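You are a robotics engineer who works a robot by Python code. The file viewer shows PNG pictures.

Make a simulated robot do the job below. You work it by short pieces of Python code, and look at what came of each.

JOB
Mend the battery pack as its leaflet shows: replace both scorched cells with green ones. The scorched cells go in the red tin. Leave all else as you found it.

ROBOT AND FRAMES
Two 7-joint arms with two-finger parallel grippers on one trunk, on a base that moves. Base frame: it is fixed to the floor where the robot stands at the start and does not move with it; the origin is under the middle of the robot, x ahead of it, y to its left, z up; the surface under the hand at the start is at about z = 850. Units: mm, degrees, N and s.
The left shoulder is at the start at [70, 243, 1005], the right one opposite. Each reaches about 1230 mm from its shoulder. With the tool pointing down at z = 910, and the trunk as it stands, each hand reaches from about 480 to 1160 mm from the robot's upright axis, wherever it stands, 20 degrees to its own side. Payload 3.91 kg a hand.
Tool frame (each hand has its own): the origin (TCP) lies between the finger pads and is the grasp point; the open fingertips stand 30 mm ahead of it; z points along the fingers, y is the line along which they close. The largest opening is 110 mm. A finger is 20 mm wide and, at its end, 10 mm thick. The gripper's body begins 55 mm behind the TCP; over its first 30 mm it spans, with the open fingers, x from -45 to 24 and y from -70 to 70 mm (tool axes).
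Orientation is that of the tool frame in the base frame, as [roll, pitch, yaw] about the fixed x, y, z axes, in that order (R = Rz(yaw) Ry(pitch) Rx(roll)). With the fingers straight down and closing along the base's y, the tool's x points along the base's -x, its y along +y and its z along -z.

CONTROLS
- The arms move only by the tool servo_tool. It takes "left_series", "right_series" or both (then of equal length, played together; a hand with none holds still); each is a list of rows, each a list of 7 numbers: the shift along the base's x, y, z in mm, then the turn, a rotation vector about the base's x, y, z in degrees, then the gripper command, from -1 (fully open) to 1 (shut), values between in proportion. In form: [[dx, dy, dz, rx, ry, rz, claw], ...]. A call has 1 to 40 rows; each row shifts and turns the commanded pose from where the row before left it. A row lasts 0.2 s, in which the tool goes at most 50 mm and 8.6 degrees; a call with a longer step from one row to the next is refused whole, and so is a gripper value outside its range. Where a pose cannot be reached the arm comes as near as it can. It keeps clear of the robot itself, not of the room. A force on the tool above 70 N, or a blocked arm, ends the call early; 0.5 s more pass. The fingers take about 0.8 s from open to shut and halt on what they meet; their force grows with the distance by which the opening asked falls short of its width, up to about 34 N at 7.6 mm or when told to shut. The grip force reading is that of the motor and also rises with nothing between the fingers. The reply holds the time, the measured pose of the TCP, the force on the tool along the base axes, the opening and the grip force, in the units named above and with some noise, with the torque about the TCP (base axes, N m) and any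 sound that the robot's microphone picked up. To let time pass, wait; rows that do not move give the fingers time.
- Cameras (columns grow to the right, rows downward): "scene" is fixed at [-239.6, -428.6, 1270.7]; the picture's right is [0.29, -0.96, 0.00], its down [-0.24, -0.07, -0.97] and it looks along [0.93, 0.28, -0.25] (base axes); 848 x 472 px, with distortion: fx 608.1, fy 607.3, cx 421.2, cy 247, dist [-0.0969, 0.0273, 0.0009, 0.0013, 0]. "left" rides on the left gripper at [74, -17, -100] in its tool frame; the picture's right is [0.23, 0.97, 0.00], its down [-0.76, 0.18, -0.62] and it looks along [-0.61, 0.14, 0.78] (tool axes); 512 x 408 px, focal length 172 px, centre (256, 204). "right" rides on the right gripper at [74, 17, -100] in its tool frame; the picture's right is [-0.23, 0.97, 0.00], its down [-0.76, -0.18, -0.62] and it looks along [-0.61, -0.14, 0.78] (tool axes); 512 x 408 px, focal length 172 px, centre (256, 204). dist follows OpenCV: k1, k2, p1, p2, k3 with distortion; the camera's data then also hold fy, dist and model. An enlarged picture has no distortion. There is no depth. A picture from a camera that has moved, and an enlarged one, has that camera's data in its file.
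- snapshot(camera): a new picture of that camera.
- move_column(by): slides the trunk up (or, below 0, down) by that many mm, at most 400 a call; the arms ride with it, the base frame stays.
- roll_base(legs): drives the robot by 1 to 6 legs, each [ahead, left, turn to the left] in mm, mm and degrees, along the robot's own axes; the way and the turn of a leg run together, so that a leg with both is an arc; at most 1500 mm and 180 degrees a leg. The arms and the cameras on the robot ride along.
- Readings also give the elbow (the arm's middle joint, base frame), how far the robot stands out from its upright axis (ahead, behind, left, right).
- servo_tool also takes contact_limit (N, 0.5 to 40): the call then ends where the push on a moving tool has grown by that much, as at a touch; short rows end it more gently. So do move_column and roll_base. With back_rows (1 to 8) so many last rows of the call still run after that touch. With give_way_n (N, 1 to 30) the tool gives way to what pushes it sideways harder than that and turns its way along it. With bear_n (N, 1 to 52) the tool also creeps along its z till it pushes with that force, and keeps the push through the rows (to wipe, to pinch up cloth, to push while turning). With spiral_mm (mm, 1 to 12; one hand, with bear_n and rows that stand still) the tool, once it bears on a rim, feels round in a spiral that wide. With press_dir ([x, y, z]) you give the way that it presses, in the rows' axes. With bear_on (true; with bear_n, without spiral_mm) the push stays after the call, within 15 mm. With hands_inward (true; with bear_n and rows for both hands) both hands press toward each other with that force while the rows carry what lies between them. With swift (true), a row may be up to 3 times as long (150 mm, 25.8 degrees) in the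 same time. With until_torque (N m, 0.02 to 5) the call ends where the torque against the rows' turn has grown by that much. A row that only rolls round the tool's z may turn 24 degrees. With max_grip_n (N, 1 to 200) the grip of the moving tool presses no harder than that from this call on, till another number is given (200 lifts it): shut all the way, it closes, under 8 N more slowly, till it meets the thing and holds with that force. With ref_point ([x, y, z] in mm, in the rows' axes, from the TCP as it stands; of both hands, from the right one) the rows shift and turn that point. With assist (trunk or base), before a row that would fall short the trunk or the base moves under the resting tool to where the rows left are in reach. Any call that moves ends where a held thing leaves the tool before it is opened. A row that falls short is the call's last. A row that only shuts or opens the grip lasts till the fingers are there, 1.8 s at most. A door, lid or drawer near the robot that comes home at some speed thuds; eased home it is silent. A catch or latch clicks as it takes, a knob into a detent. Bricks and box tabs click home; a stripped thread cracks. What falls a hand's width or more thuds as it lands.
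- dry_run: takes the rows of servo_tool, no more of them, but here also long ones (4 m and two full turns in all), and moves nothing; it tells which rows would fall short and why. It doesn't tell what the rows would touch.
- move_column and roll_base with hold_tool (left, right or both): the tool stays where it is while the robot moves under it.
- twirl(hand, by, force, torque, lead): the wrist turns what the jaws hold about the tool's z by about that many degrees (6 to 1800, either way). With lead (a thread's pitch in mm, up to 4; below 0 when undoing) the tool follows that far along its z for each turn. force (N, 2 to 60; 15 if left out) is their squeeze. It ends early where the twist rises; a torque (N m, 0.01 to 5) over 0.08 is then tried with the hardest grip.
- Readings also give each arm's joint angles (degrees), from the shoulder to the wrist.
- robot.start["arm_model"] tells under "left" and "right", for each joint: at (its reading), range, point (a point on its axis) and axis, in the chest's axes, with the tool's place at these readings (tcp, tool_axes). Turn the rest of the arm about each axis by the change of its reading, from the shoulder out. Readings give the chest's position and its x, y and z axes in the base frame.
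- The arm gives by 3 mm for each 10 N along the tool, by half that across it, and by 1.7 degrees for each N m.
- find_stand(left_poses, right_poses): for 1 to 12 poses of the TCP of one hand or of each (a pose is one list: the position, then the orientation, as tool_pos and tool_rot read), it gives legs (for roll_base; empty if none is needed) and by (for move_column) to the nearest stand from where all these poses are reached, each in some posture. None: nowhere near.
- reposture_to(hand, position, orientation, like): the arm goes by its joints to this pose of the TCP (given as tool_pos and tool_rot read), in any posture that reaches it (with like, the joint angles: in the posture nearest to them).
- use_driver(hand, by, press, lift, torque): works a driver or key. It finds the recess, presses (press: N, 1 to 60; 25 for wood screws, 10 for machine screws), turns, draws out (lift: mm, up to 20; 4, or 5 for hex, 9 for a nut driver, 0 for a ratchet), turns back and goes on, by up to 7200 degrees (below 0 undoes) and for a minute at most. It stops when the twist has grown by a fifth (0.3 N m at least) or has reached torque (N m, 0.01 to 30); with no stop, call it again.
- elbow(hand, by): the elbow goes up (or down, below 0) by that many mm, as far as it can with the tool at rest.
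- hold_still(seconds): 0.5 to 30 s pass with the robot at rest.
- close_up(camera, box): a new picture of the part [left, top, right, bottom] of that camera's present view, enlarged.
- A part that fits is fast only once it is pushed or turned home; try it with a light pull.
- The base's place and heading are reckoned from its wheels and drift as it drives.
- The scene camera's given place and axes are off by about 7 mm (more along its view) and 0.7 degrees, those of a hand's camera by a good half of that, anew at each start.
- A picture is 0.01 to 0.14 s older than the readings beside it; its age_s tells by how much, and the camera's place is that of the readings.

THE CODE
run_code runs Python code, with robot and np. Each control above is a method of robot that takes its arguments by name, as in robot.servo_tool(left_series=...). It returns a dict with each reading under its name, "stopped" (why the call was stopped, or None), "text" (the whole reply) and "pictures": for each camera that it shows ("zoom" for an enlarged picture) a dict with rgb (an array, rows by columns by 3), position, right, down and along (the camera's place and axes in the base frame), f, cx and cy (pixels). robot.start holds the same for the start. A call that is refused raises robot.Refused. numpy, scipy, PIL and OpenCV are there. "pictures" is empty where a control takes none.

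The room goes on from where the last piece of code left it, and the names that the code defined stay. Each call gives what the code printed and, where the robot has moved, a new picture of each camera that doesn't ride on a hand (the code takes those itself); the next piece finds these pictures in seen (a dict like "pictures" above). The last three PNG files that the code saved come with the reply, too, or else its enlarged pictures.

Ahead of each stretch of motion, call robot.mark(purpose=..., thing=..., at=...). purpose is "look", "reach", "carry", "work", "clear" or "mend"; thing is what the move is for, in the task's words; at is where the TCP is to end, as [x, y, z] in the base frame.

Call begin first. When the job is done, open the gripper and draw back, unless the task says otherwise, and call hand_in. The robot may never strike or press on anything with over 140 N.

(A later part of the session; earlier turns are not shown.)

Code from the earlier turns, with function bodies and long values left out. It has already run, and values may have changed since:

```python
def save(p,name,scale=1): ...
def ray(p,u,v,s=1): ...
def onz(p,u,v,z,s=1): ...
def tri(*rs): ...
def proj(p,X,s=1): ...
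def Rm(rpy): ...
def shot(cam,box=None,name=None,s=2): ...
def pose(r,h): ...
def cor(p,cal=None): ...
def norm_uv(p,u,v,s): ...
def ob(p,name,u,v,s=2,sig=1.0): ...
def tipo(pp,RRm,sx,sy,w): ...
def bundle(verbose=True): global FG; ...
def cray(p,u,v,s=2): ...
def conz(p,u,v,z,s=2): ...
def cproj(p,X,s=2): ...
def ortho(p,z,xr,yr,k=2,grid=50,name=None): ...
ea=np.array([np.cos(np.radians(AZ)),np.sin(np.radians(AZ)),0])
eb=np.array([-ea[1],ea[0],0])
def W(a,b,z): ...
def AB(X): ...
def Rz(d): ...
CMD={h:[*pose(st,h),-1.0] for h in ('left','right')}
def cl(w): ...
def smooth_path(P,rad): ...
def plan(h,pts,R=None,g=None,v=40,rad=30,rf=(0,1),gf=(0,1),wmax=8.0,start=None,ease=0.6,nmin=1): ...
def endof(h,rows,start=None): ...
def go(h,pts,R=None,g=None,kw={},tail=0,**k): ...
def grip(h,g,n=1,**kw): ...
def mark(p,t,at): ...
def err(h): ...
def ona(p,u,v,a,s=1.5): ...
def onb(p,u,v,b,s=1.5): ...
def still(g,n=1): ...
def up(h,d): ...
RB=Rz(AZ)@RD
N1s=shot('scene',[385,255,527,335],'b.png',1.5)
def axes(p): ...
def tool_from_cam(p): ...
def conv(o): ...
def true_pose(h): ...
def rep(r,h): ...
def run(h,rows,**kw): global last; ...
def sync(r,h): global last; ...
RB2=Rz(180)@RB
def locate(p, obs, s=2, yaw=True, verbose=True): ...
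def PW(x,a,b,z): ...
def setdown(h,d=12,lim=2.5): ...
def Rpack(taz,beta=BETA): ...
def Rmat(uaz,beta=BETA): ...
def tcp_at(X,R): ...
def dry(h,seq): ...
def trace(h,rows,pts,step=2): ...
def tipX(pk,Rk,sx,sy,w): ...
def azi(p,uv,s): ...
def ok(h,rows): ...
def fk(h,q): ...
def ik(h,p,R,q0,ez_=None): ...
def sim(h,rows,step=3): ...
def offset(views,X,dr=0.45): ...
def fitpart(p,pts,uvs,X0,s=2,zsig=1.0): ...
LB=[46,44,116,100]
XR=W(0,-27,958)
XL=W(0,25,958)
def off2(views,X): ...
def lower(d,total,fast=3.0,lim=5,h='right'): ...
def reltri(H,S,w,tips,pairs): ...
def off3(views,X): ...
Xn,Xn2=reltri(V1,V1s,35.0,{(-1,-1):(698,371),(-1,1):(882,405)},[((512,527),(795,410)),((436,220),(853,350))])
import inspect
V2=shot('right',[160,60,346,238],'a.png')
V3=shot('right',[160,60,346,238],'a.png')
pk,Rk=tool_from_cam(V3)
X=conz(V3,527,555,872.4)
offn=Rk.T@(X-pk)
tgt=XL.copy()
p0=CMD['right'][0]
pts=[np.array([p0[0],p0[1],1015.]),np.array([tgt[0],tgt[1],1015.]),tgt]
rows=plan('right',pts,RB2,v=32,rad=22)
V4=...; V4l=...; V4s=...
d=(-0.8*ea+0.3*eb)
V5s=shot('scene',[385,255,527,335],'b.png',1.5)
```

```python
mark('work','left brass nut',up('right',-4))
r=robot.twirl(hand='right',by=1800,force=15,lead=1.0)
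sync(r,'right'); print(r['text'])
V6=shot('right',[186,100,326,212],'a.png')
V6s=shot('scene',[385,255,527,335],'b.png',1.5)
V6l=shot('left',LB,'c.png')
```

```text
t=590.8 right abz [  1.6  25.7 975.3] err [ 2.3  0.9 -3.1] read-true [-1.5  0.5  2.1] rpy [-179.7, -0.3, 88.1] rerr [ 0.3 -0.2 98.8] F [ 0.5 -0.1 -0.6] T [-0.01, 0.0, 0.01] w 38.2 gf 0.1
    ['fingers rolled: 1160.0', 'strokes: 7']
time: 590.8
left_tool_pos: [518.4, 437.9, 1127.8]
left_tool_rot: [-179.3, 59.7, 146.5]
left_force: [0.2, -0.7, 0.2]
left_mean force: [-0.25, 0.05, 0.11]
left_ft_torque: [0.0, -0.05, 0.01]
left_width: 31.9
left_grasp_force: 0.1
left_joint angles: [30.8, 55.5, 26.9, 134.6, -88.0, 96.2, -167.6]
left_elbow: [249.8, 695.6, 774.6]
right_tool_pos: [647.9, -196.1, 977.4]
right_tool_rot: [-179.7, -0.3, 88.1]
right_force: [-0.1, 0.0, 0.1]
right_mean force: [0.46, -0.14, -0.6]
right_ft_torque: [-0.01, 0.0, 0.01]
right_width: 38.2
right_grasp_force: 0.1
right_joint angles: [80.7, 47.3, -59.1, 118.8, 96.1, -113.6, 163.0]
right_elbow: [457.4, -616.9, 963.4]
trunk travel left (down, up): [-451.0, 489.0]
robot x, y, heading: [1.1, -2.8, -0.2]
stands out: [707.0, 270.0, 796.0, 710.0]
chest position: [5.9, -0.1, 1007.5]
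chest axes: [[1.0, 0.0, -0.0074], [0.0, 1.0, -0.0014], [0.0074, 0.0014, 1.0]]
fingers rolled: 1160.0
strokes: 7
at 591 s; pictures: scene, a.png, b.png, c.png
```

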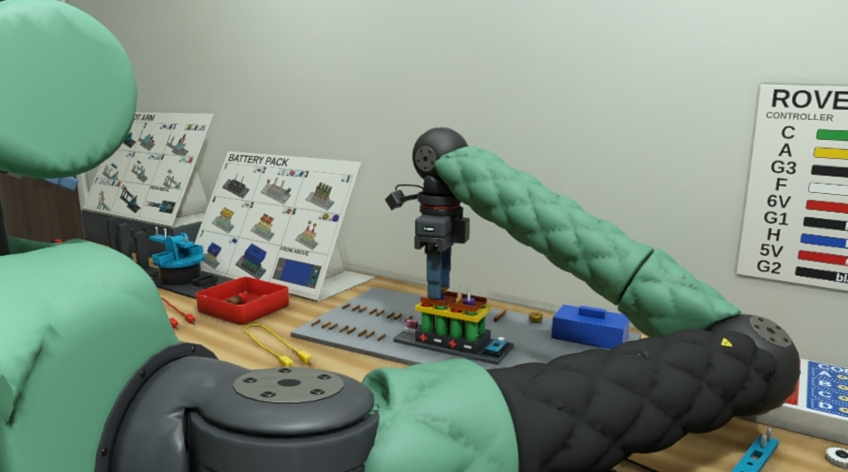

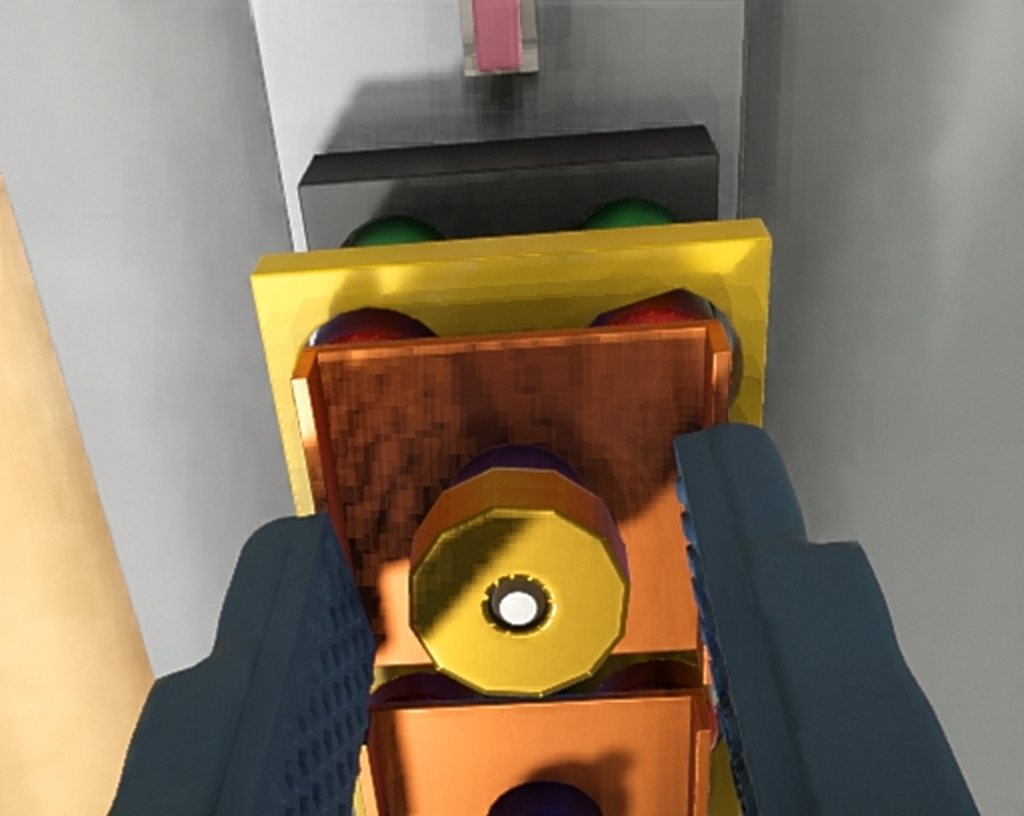

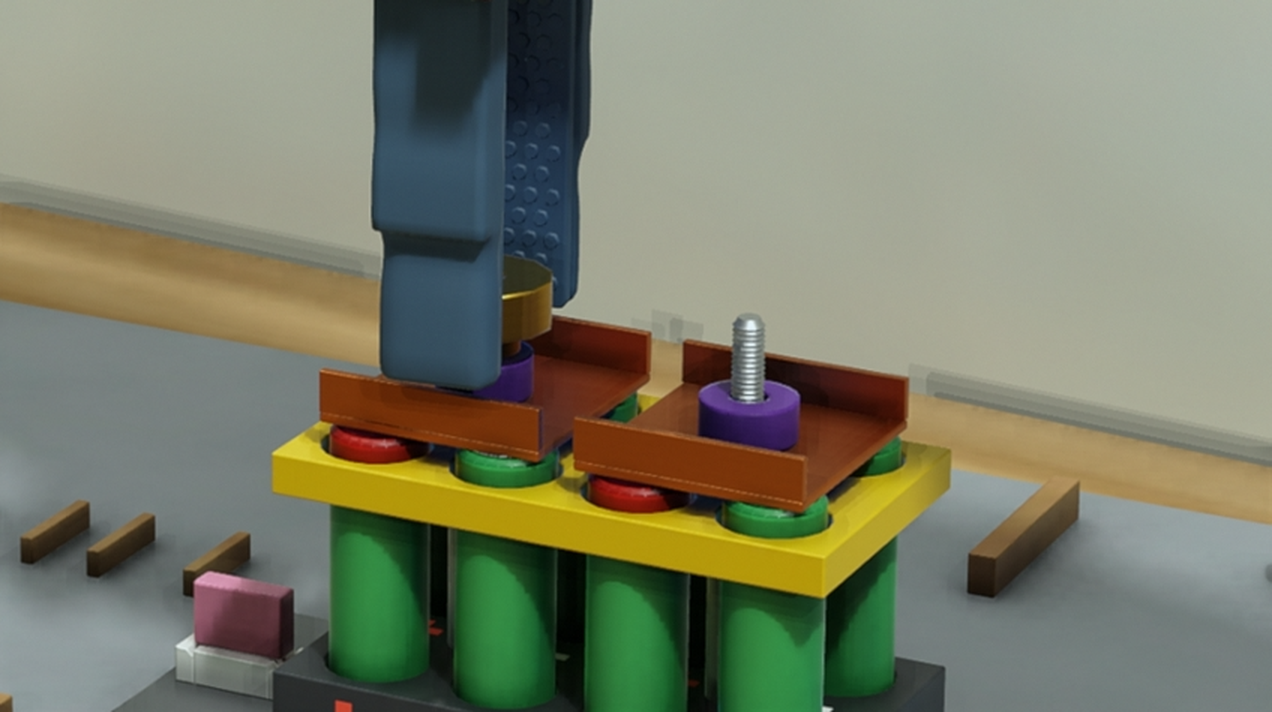

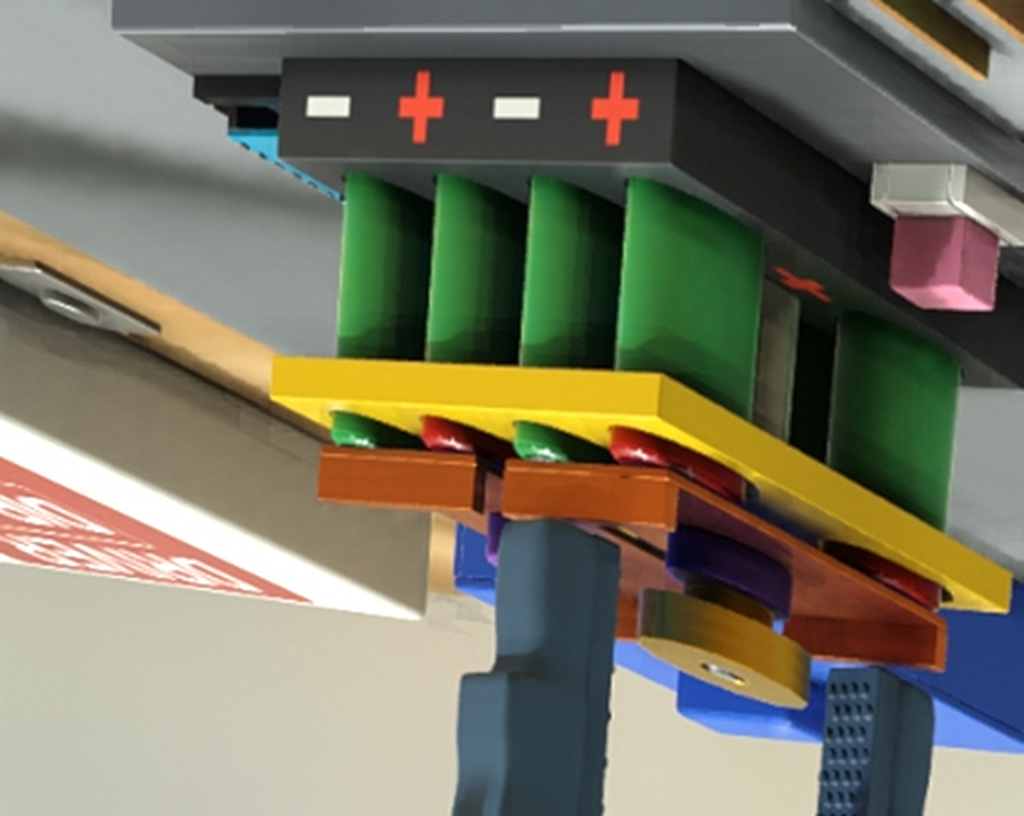

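```python
from PIL import Image
def crop(p,box,s,k=4):
    im=Image.fromarray(p['rgb']); im=im.resize((int(im.width*s),int(im.height*s)),Image.BICUBIC).crop(box); return im.resize((im.width*k,im.height*k),Image.BICUBIC)
ims=[crop(p,(410,220,570,420),1.5,3) for p in (N1s,V5s,V6s)]
o=Image.new('RGB',(sum(i.width for i in ims),ims[0].height))
x=0
for i in ims: o.paste(i,(x,0)); x+=i.width
o.save('a.png')
B=shot('left',[86,82,104,96],'b.png')
```

```text
at 591 s; pictures: a.png, b.png
```

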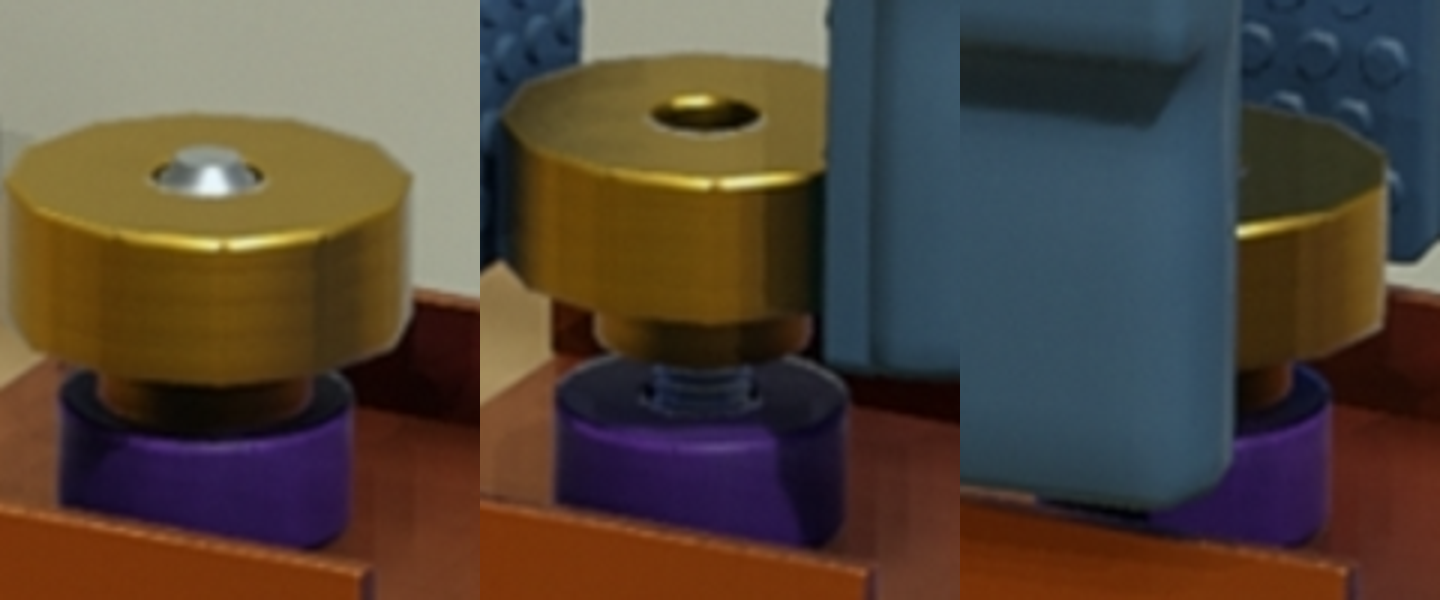

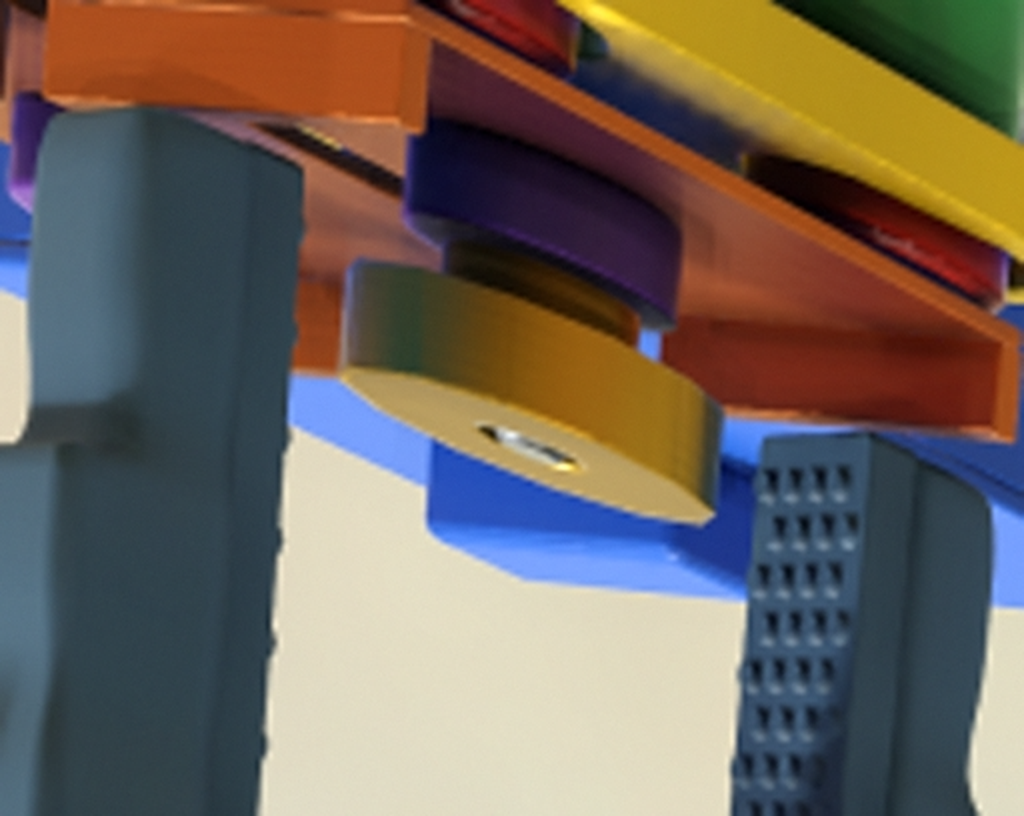

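```python
g0=CMD['right'][2]
mark('work','left brass nut',up('right',1.2))
r=run('right',[[0,0,2.0,0,0,0,g0]])
r=robot.twirl(hand='right',by=380,force=15,lead=1.0)
sync(r,'right'); print(r['stopped'], r['right_joint angles'])
V7=shot('right',[186,100,326,212],'a.png')
V7s=shot('scene',[385,255,527,335],'b.png',1.5)
V7l=shot('left',LB,'c.png')
```

```text
t=591.5 right abz [  0.1  25.2 977.2] err [-1.5 -0.5 -0.1] read-true [-0.2 -1.3  0.7] rpy [-179.7, -0.3, 88.1] rerr [-0.1  0.1 -0. ] F [-1.2 -0.3  0.3] T [0.01, -0.03, 0.01] w 38.2 gf 0.0
t=627.0 right abz [  1.5  26.4 977.8] err [1.4 1.2 0.6] read-true [-0.1 -2.3 -1.2] rpy [179.1, -0.1, -112.2] rerr [  1.4  -0.4 159.8] F [-0.5  0.5  0.2] T [0.0, 0.0, 0.04] w 38.2 gf 0.0
    ['fingers rolled: 380.0', 'strokes: 4']
None [78.7, 46.3, -56.6, 118.5, 95.8, -115.7, 3.5]
at 627 s; pictures: scene, a.png, b.png, c.png
```

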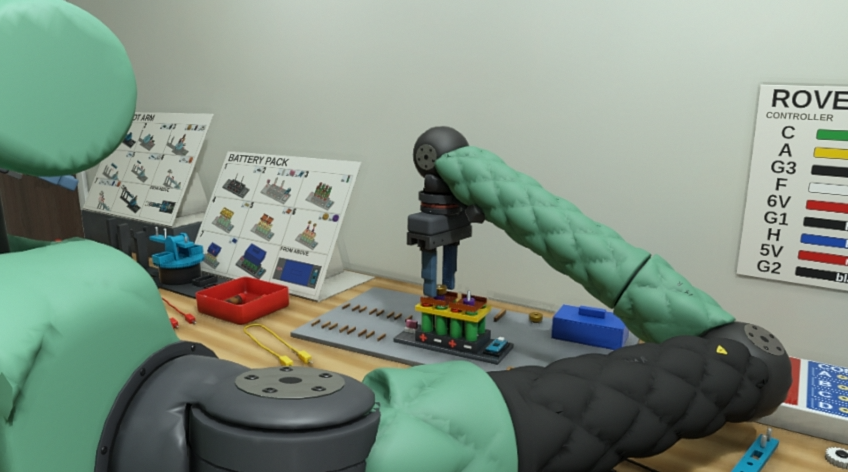

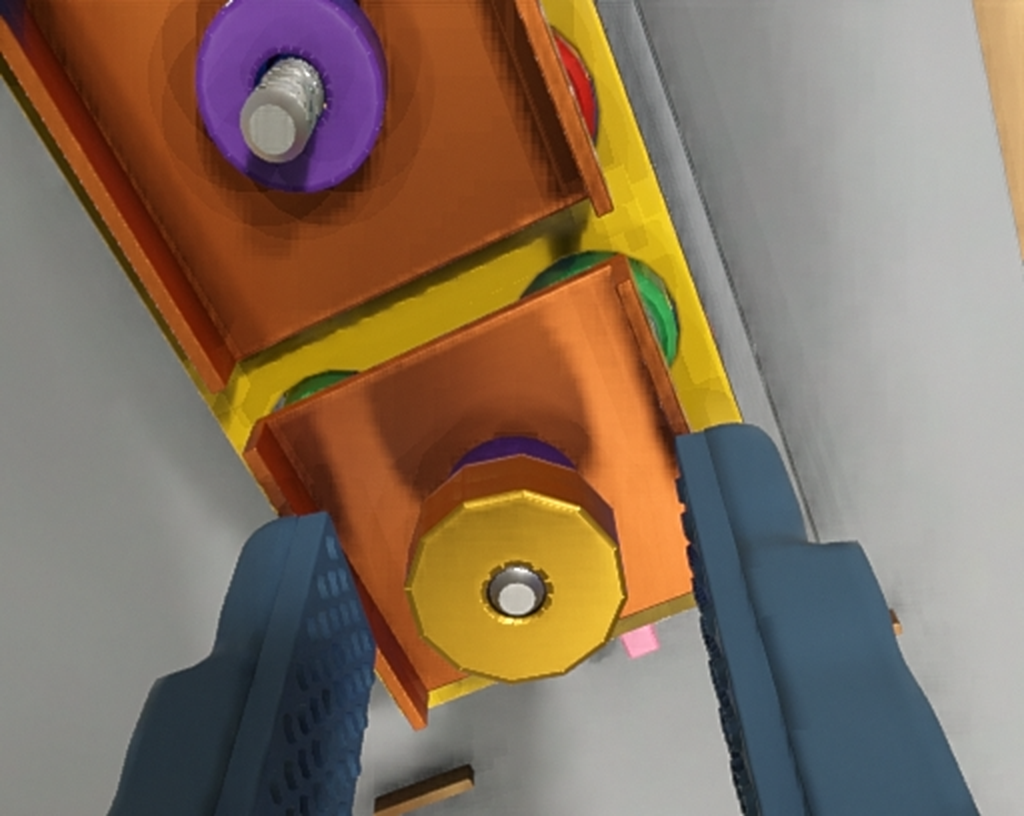

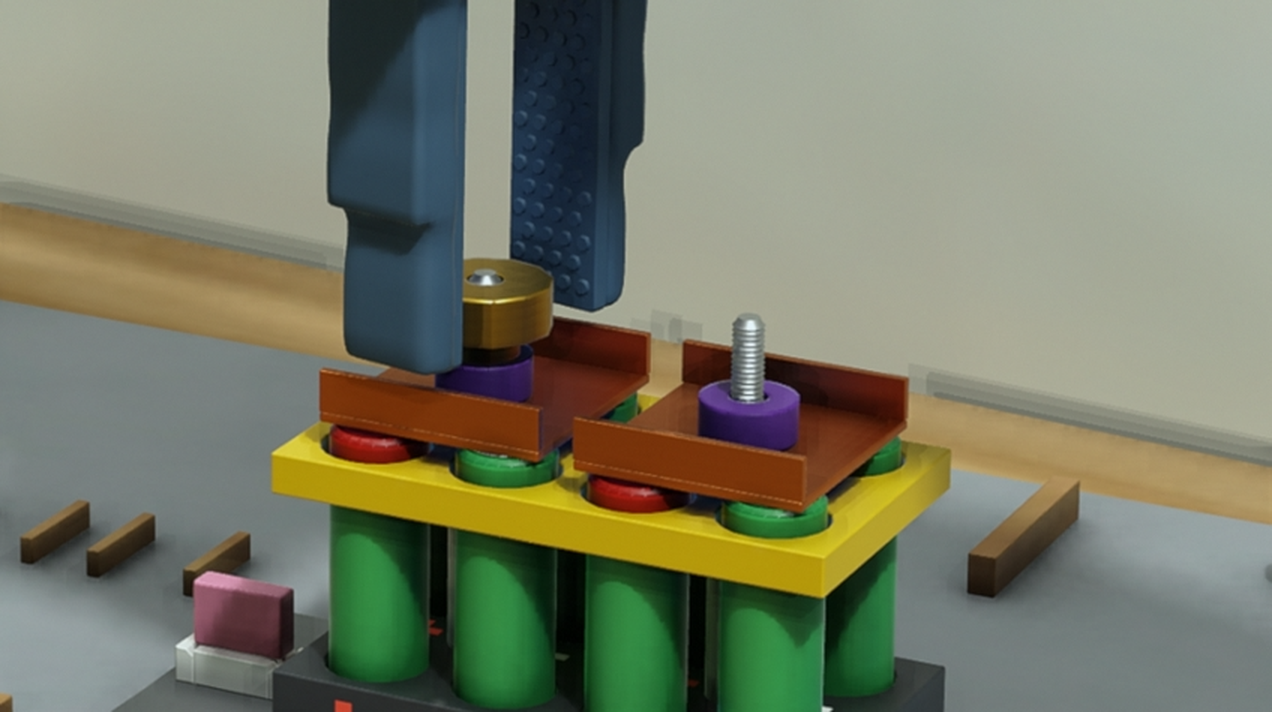

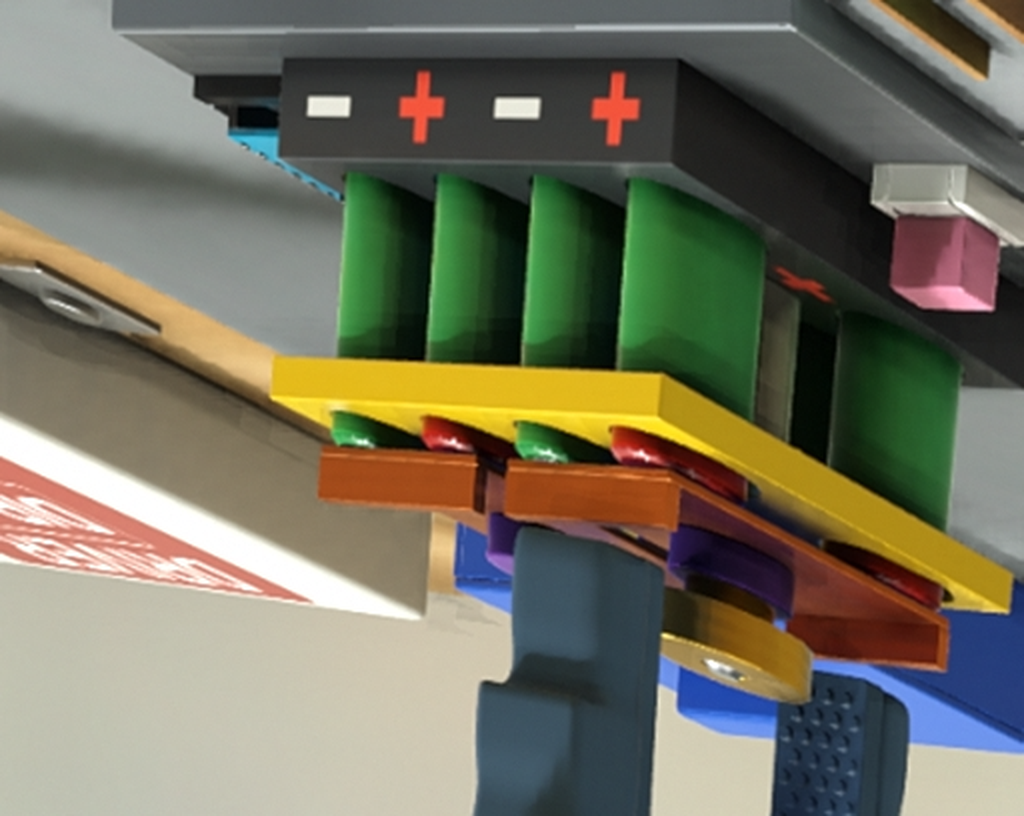

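```python
r=robot.twirl(hand='right',by=130,force=15,lead=1.0)
sync(r,'right'); print(r['stopped'], r['right_joint angles'])
V8=shot('right',[186,100,326,212],'a.png')
V8s=shot('scene',[385,255,527,335],'b.png',1.5)
V8l=shot('left',LB,'c.png')
```

```text
t=652.9 right abz [  1.9  26.1 975.3] err [ 0.4 -0.3 -2.5] read-true [-0.3 -1.2 -0.1] rpy [179.8, -1.1, -124.8] rerr [ -1.1  -0.1 -12.7] F [-0.2 -0.6  0.1] T [-0.01, 0.02, -0.01] w 37.5 gf 0.0
    ['fingers rolled: 59.0', 'strokes: 4', 'stopped: it turns too hard, or the strokes slip, at about 0.50 N m']
it turns too hard, or the strokes slip, at about 0.50 N m [78.8, 46.1, -56.9, 118.5, 95.2, -116.4, 16.1]
at 653 s; pictures: scene, a.png, b.png, c.png
```

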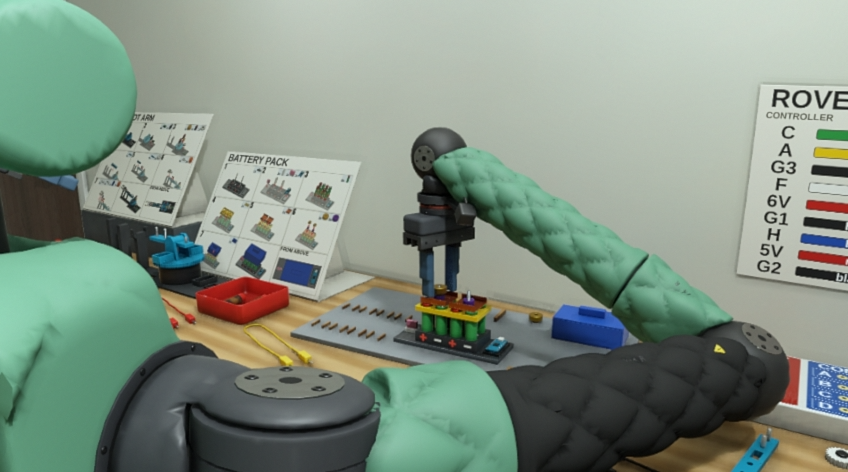

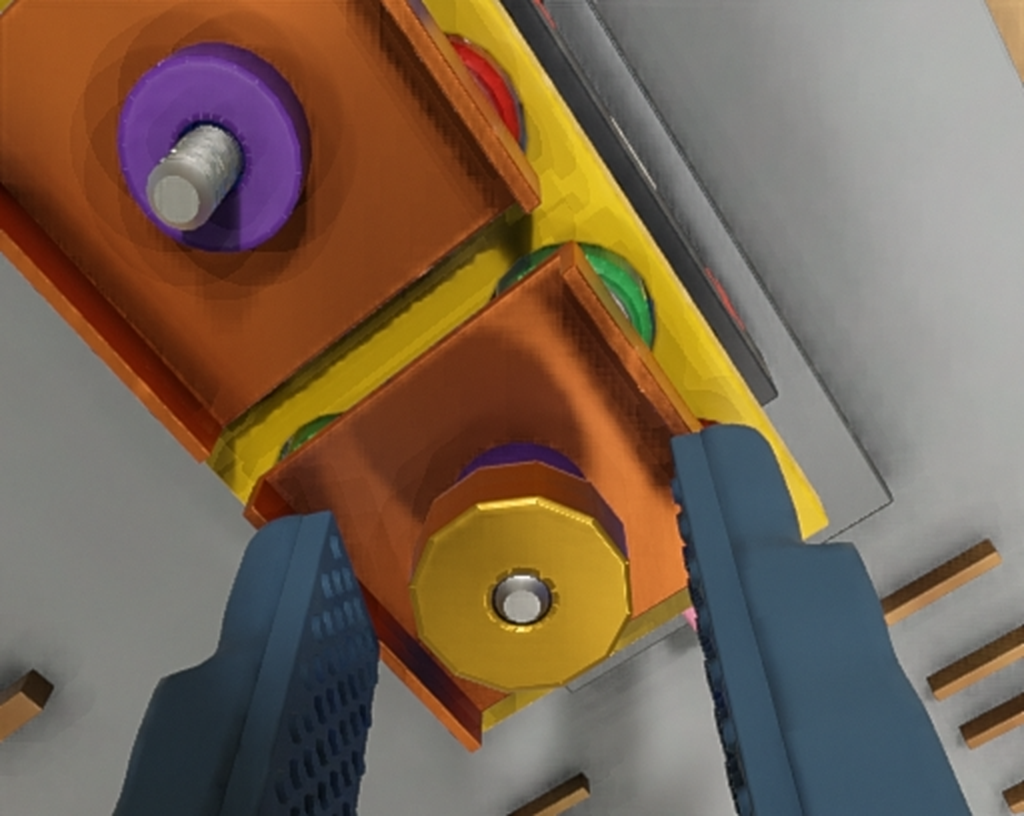

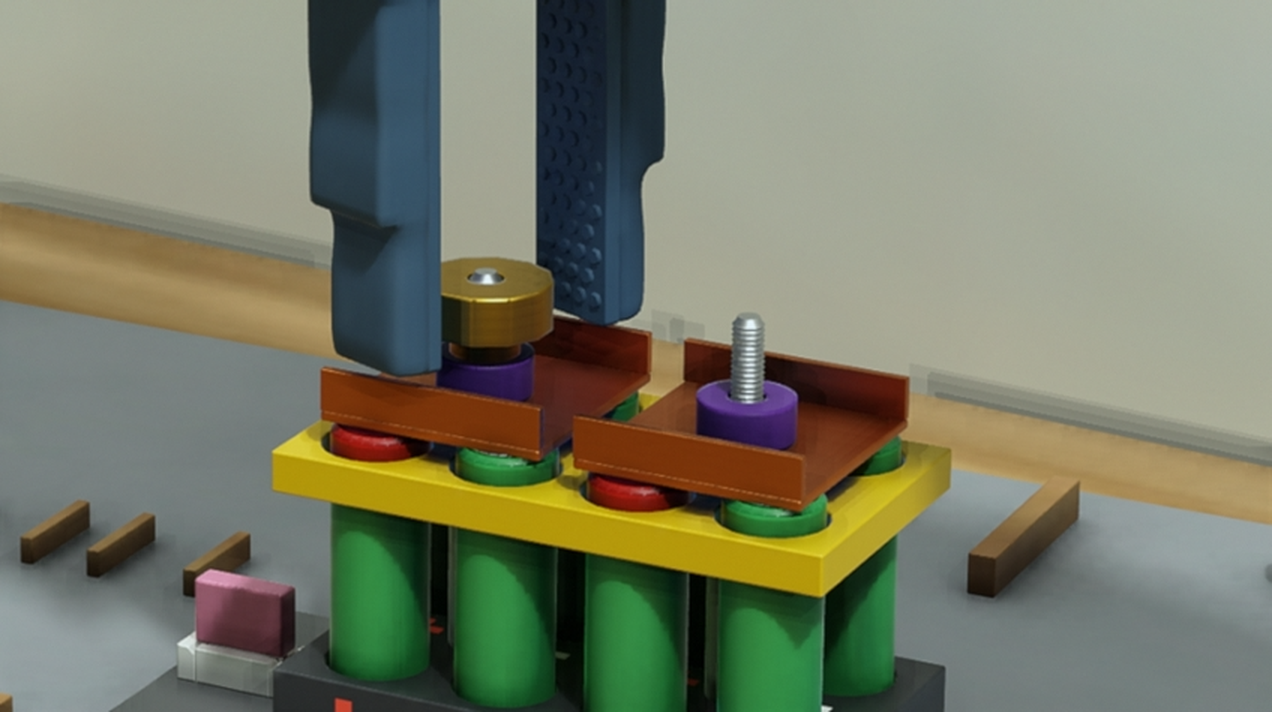

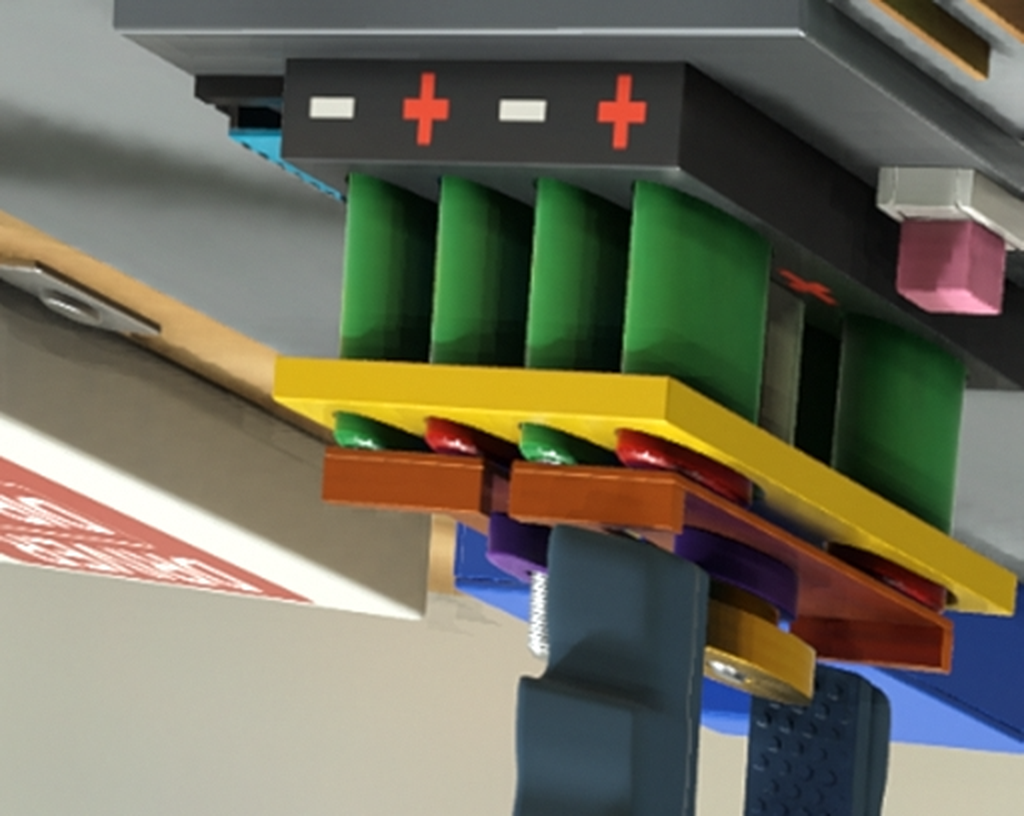

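```python
for k,v in list(globals().items()):
    if isinstance(v,dict) and v.get('cam')=='right' and 'rgb' in v:
        p,R=tool_from_cam(v); q=AB(p)
        if q[0]>100: print(k,q,round(float(np.degrees(np.arctan2(R[1,0],R[0,0]))),1),'cam',AB(v['position']))
# wall base line from the scene picture and the hand picture
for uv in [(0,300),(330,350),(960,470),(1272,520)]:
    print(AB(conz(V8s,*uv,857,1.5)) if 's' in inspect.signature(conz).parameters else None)
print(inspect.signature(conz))
for uv in [(0,205),(330,265),(960,395),(1272,455)]:
    print(AB(conz(V8s,*uv,857,1.5)))
```

```text
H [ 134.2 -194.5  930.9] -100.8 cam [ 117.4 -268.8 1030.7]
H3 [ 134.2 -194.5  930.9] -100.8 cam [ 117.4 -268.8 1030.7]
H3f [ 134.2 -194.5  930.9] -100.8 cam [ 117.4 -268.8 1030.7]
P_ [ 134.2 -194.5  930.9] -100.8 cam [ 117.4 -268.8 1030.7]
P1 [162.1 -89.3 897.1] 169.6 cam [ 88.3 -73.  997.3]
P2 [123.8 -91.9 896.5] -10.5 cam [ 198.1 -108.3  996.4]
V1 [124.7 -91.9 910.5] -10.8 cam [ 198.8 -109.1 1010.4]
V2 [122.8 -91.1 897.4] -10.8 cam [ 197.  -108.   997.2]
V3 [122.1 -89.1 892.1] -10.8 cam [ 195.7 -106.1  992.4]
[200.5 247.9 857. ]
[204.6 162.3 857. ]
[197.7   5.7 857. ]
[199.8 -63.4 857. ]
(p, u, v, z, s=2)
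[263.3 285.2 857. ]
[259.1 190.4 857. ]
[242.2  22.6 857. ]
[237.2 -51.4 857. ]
at 653 s; pictures: none, as the robot has not moved
```

```python
Xn=conz(V3,480,341,872.4); print(AB(Xn),AB(conz(V2,473,338,872.4)),AB(Xn2))
Xn=(Xn+Xn2)/2
p0=CMD['right'][0]; tgt=Xn.copy(); tgt[2]=910
pts=[np.array([p0[0],p0[1],1022.]),np.array([tgt[0],tgt[1],1015.]),tgt]
rows=plan('right',pts,RB,g=cl(36),v=32,rad=25,rf=(0.18,0.75))
if ok('right',rows):
    mark('reach','right brass nut',Xn+[0,0,21.5])
    r=run('right',rows+[[0,0,0,0,0,0,rows[-1][6]]])
    print(r['right_joint angles'])
    U1=shot('right',[160,60,346,238],'a.png')
    U1s=shot('scene',[440,275,582,355],'b.png',1.5)
```

```text
[160.3 -90.3 872.4] [160.2 -90.7 872.4] [160.7 -91.2 872.2]
19 every row is in reach
t=657.4 right abz [159.9 -92.6 910.1] err [-0.7 -1.8  0.1] read-true [-0.5 -0.3 -0.5] rpy [-179.7, 0.2, 169.4] rerr [-0.2 -0.3  0.2] F [-0.4  0.7 -0.3] T [0.01, -0.01, -0.02] w 36.0 gf 0.1
[93.1, 56.0, -83.5, 101.4, 92.9, -98.2, 56.3]
at 657 s; pictures: scene, a.png, b.png
```

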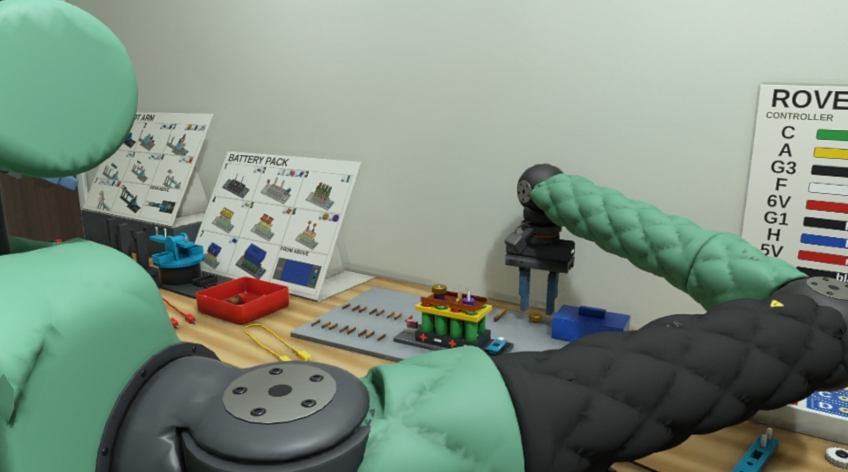

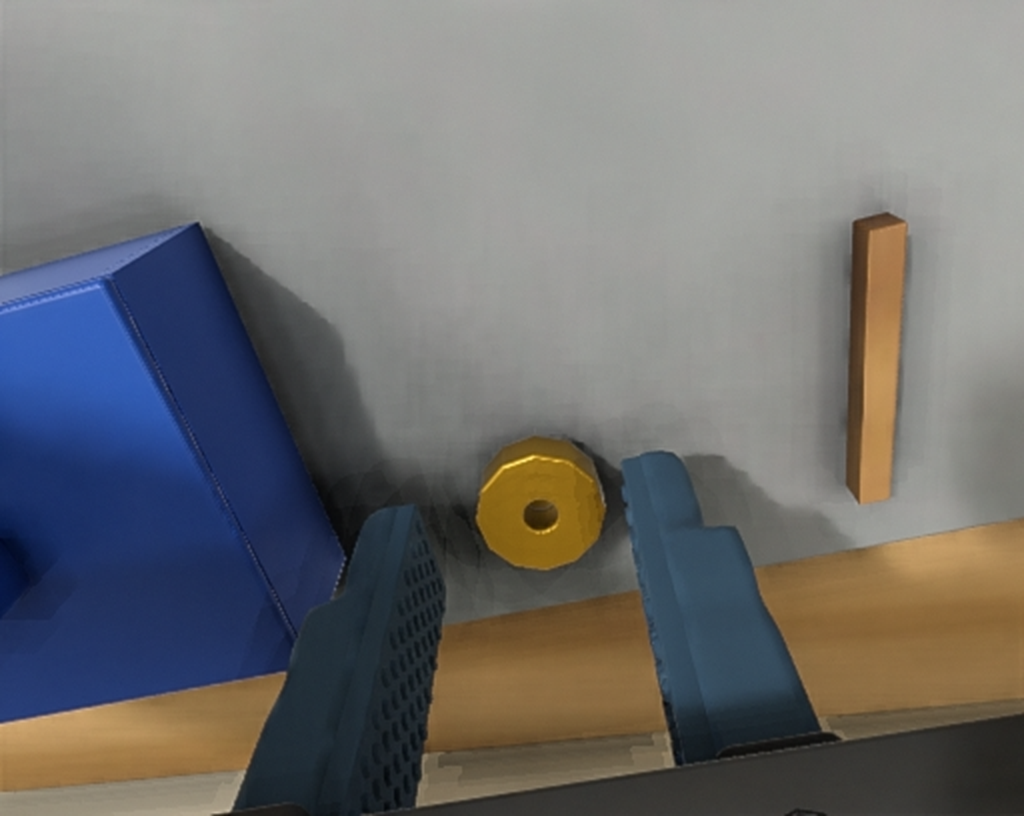

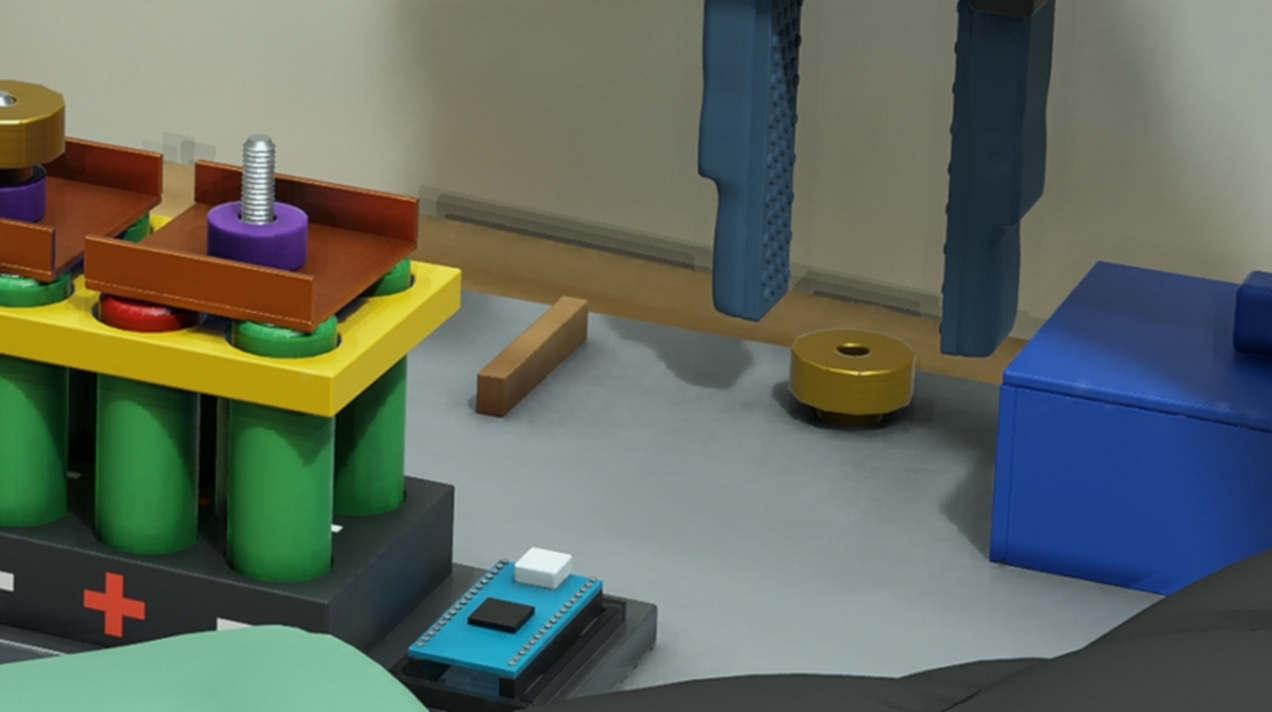

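```python
Xh=conz(U1,541,514,872.4); print(AB(Xh))
Xn=(Xh*2+Xn)/3; Xn[2]=872.4
print(AB(Xn))
r=go('right',[Xn+[0,0,22.0]],RB,v=5,ease=0.3,tail=1,kw=dict(contact_limit=4))
if not r['stopped'] and abs(CMD['right'][0][2]-894.4)<2.2 and np.linalg.norm((CMD['right'][0]-Xn)[:2])<2.2:
    r=grip('right',1,max_grip_n=15)
U2=shot('right',[160,60,346,238],'a.png')
U2s=shot('scene',[440,275,582,355],'b.png',1.5)
```

```text
[161.2 -90.7 872.4]
[161.  -90.7 872.4]
t=658.5 right abz [162.4 -89.6 893. ] err [ 1.5  1.1 -1.4] read-true [ 0.1 -1.3  1.8] rpy [179.7, 0.0, 169.4] rerr [ 0.2 -0.   0.1] F [-0.6 -0.7 -0.2] T [-0.01, -0.02, -0.01] w 36.0 gf 0.0
t=660.0 right abz [161.7 -90.1 894.1] err [-0.7 -0.4  1.1] read-true [ 0.6 -0.2 -1.1] rpy [180.0, -0.2, 169.5] rerr [-0.2  0.2  0. ] F [-0.2  0.1  0. ] T [-0.01, -0.01, 0.01] w 24.2 gf 12.7
at 660 s; pictures: scene, a.png, b.png
```

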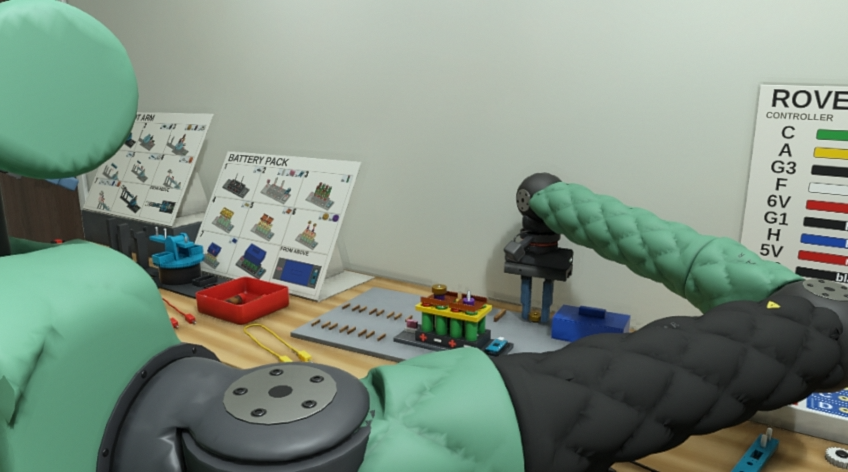

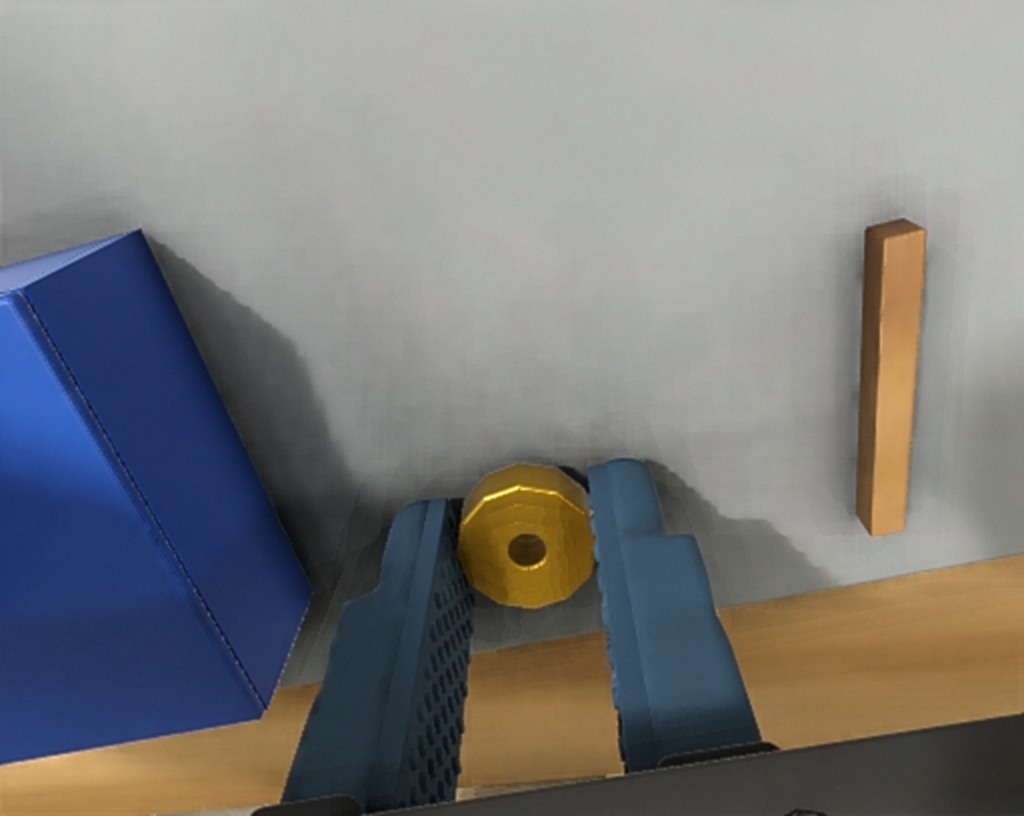

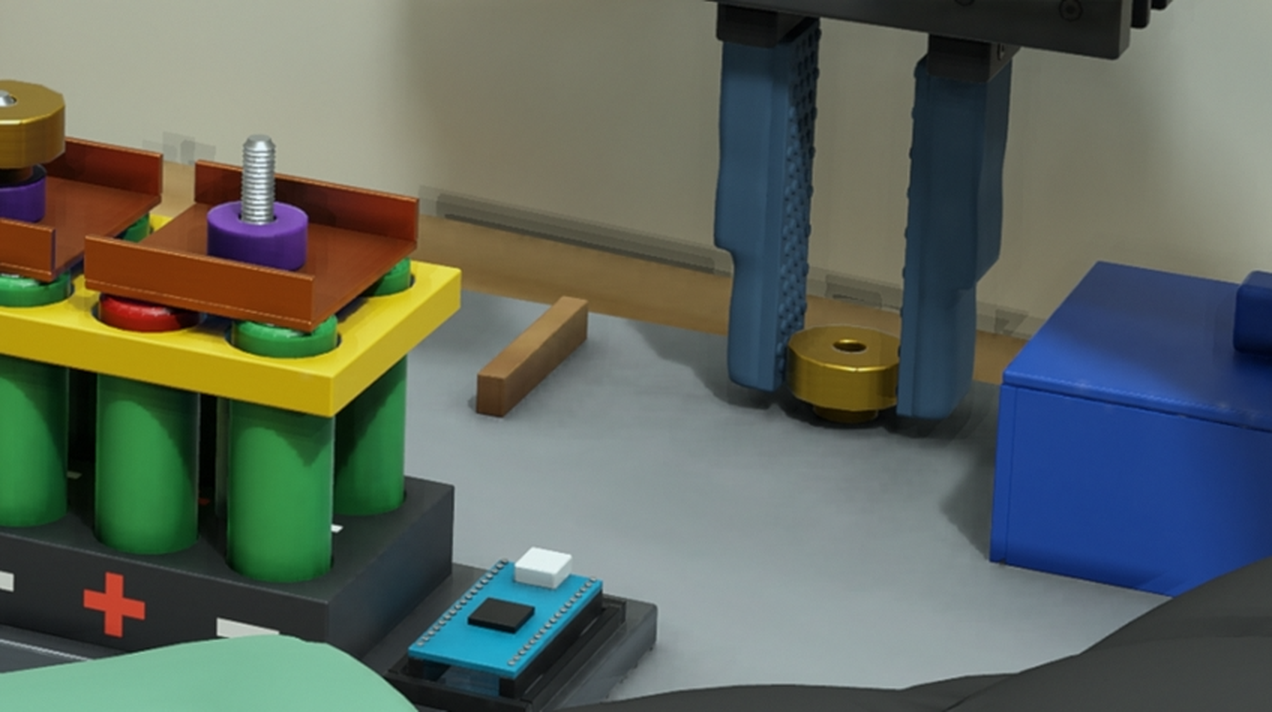

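```python
pk,Rk=tool_from_cam(U2)
X=conz(U2,527,550,873.1); offn=Rk.T@(X-pk); print(AB(X), offn)
Xs=conz(V8,175,203,958.4); print('stud',AB(Xs))
tgt=W(0.5,-26.7,958.4+4.5+13+offn[2]); tgt[:2]-=(RB@offn)[:2]
print(AB(tgt))
p0=CMD['right'][0]
pts=[np.array([p0[0],p0[1],1015.]),np.array([tgt[0],tgt[1],1015.]),tgt]
rows=plan('right',pts,RB,v=32,rad=22)
if ok('right',rows):
    mark('carry','right brass nut',tgt)
    r=run('right',rows+[[0,0,0,0,0,0,1.0]])
    U3=shot('right',[186,100,326,212],'a.png')
    U3s=shot('scene',[385,255,527,335],'b.png',1.5)
    U3l=shot('left',LB,'c.png')
```

```text
[160.4 -90.4 873.1] [ 1.3 -0.3 21. ]
stud [  0.8 -26.4 958.4]
[  1.8 -26.4 996.9]
15 every row is in reach
t=663.6 right abz [  1.7 -26.  995.5] err [-0.   0.4 -1.4] read-true [-0.1 -1.4  1. ] rpy [180.0, -0.2, 169.5] rerr [-0.1  0.2  0.2] F [-0.4  0.2 -0.1] T [0.03, 0.0, 0.02] w 24.2 gf 12.7
at 664 s; pictures: scene, a.png, b.png, c.png
```

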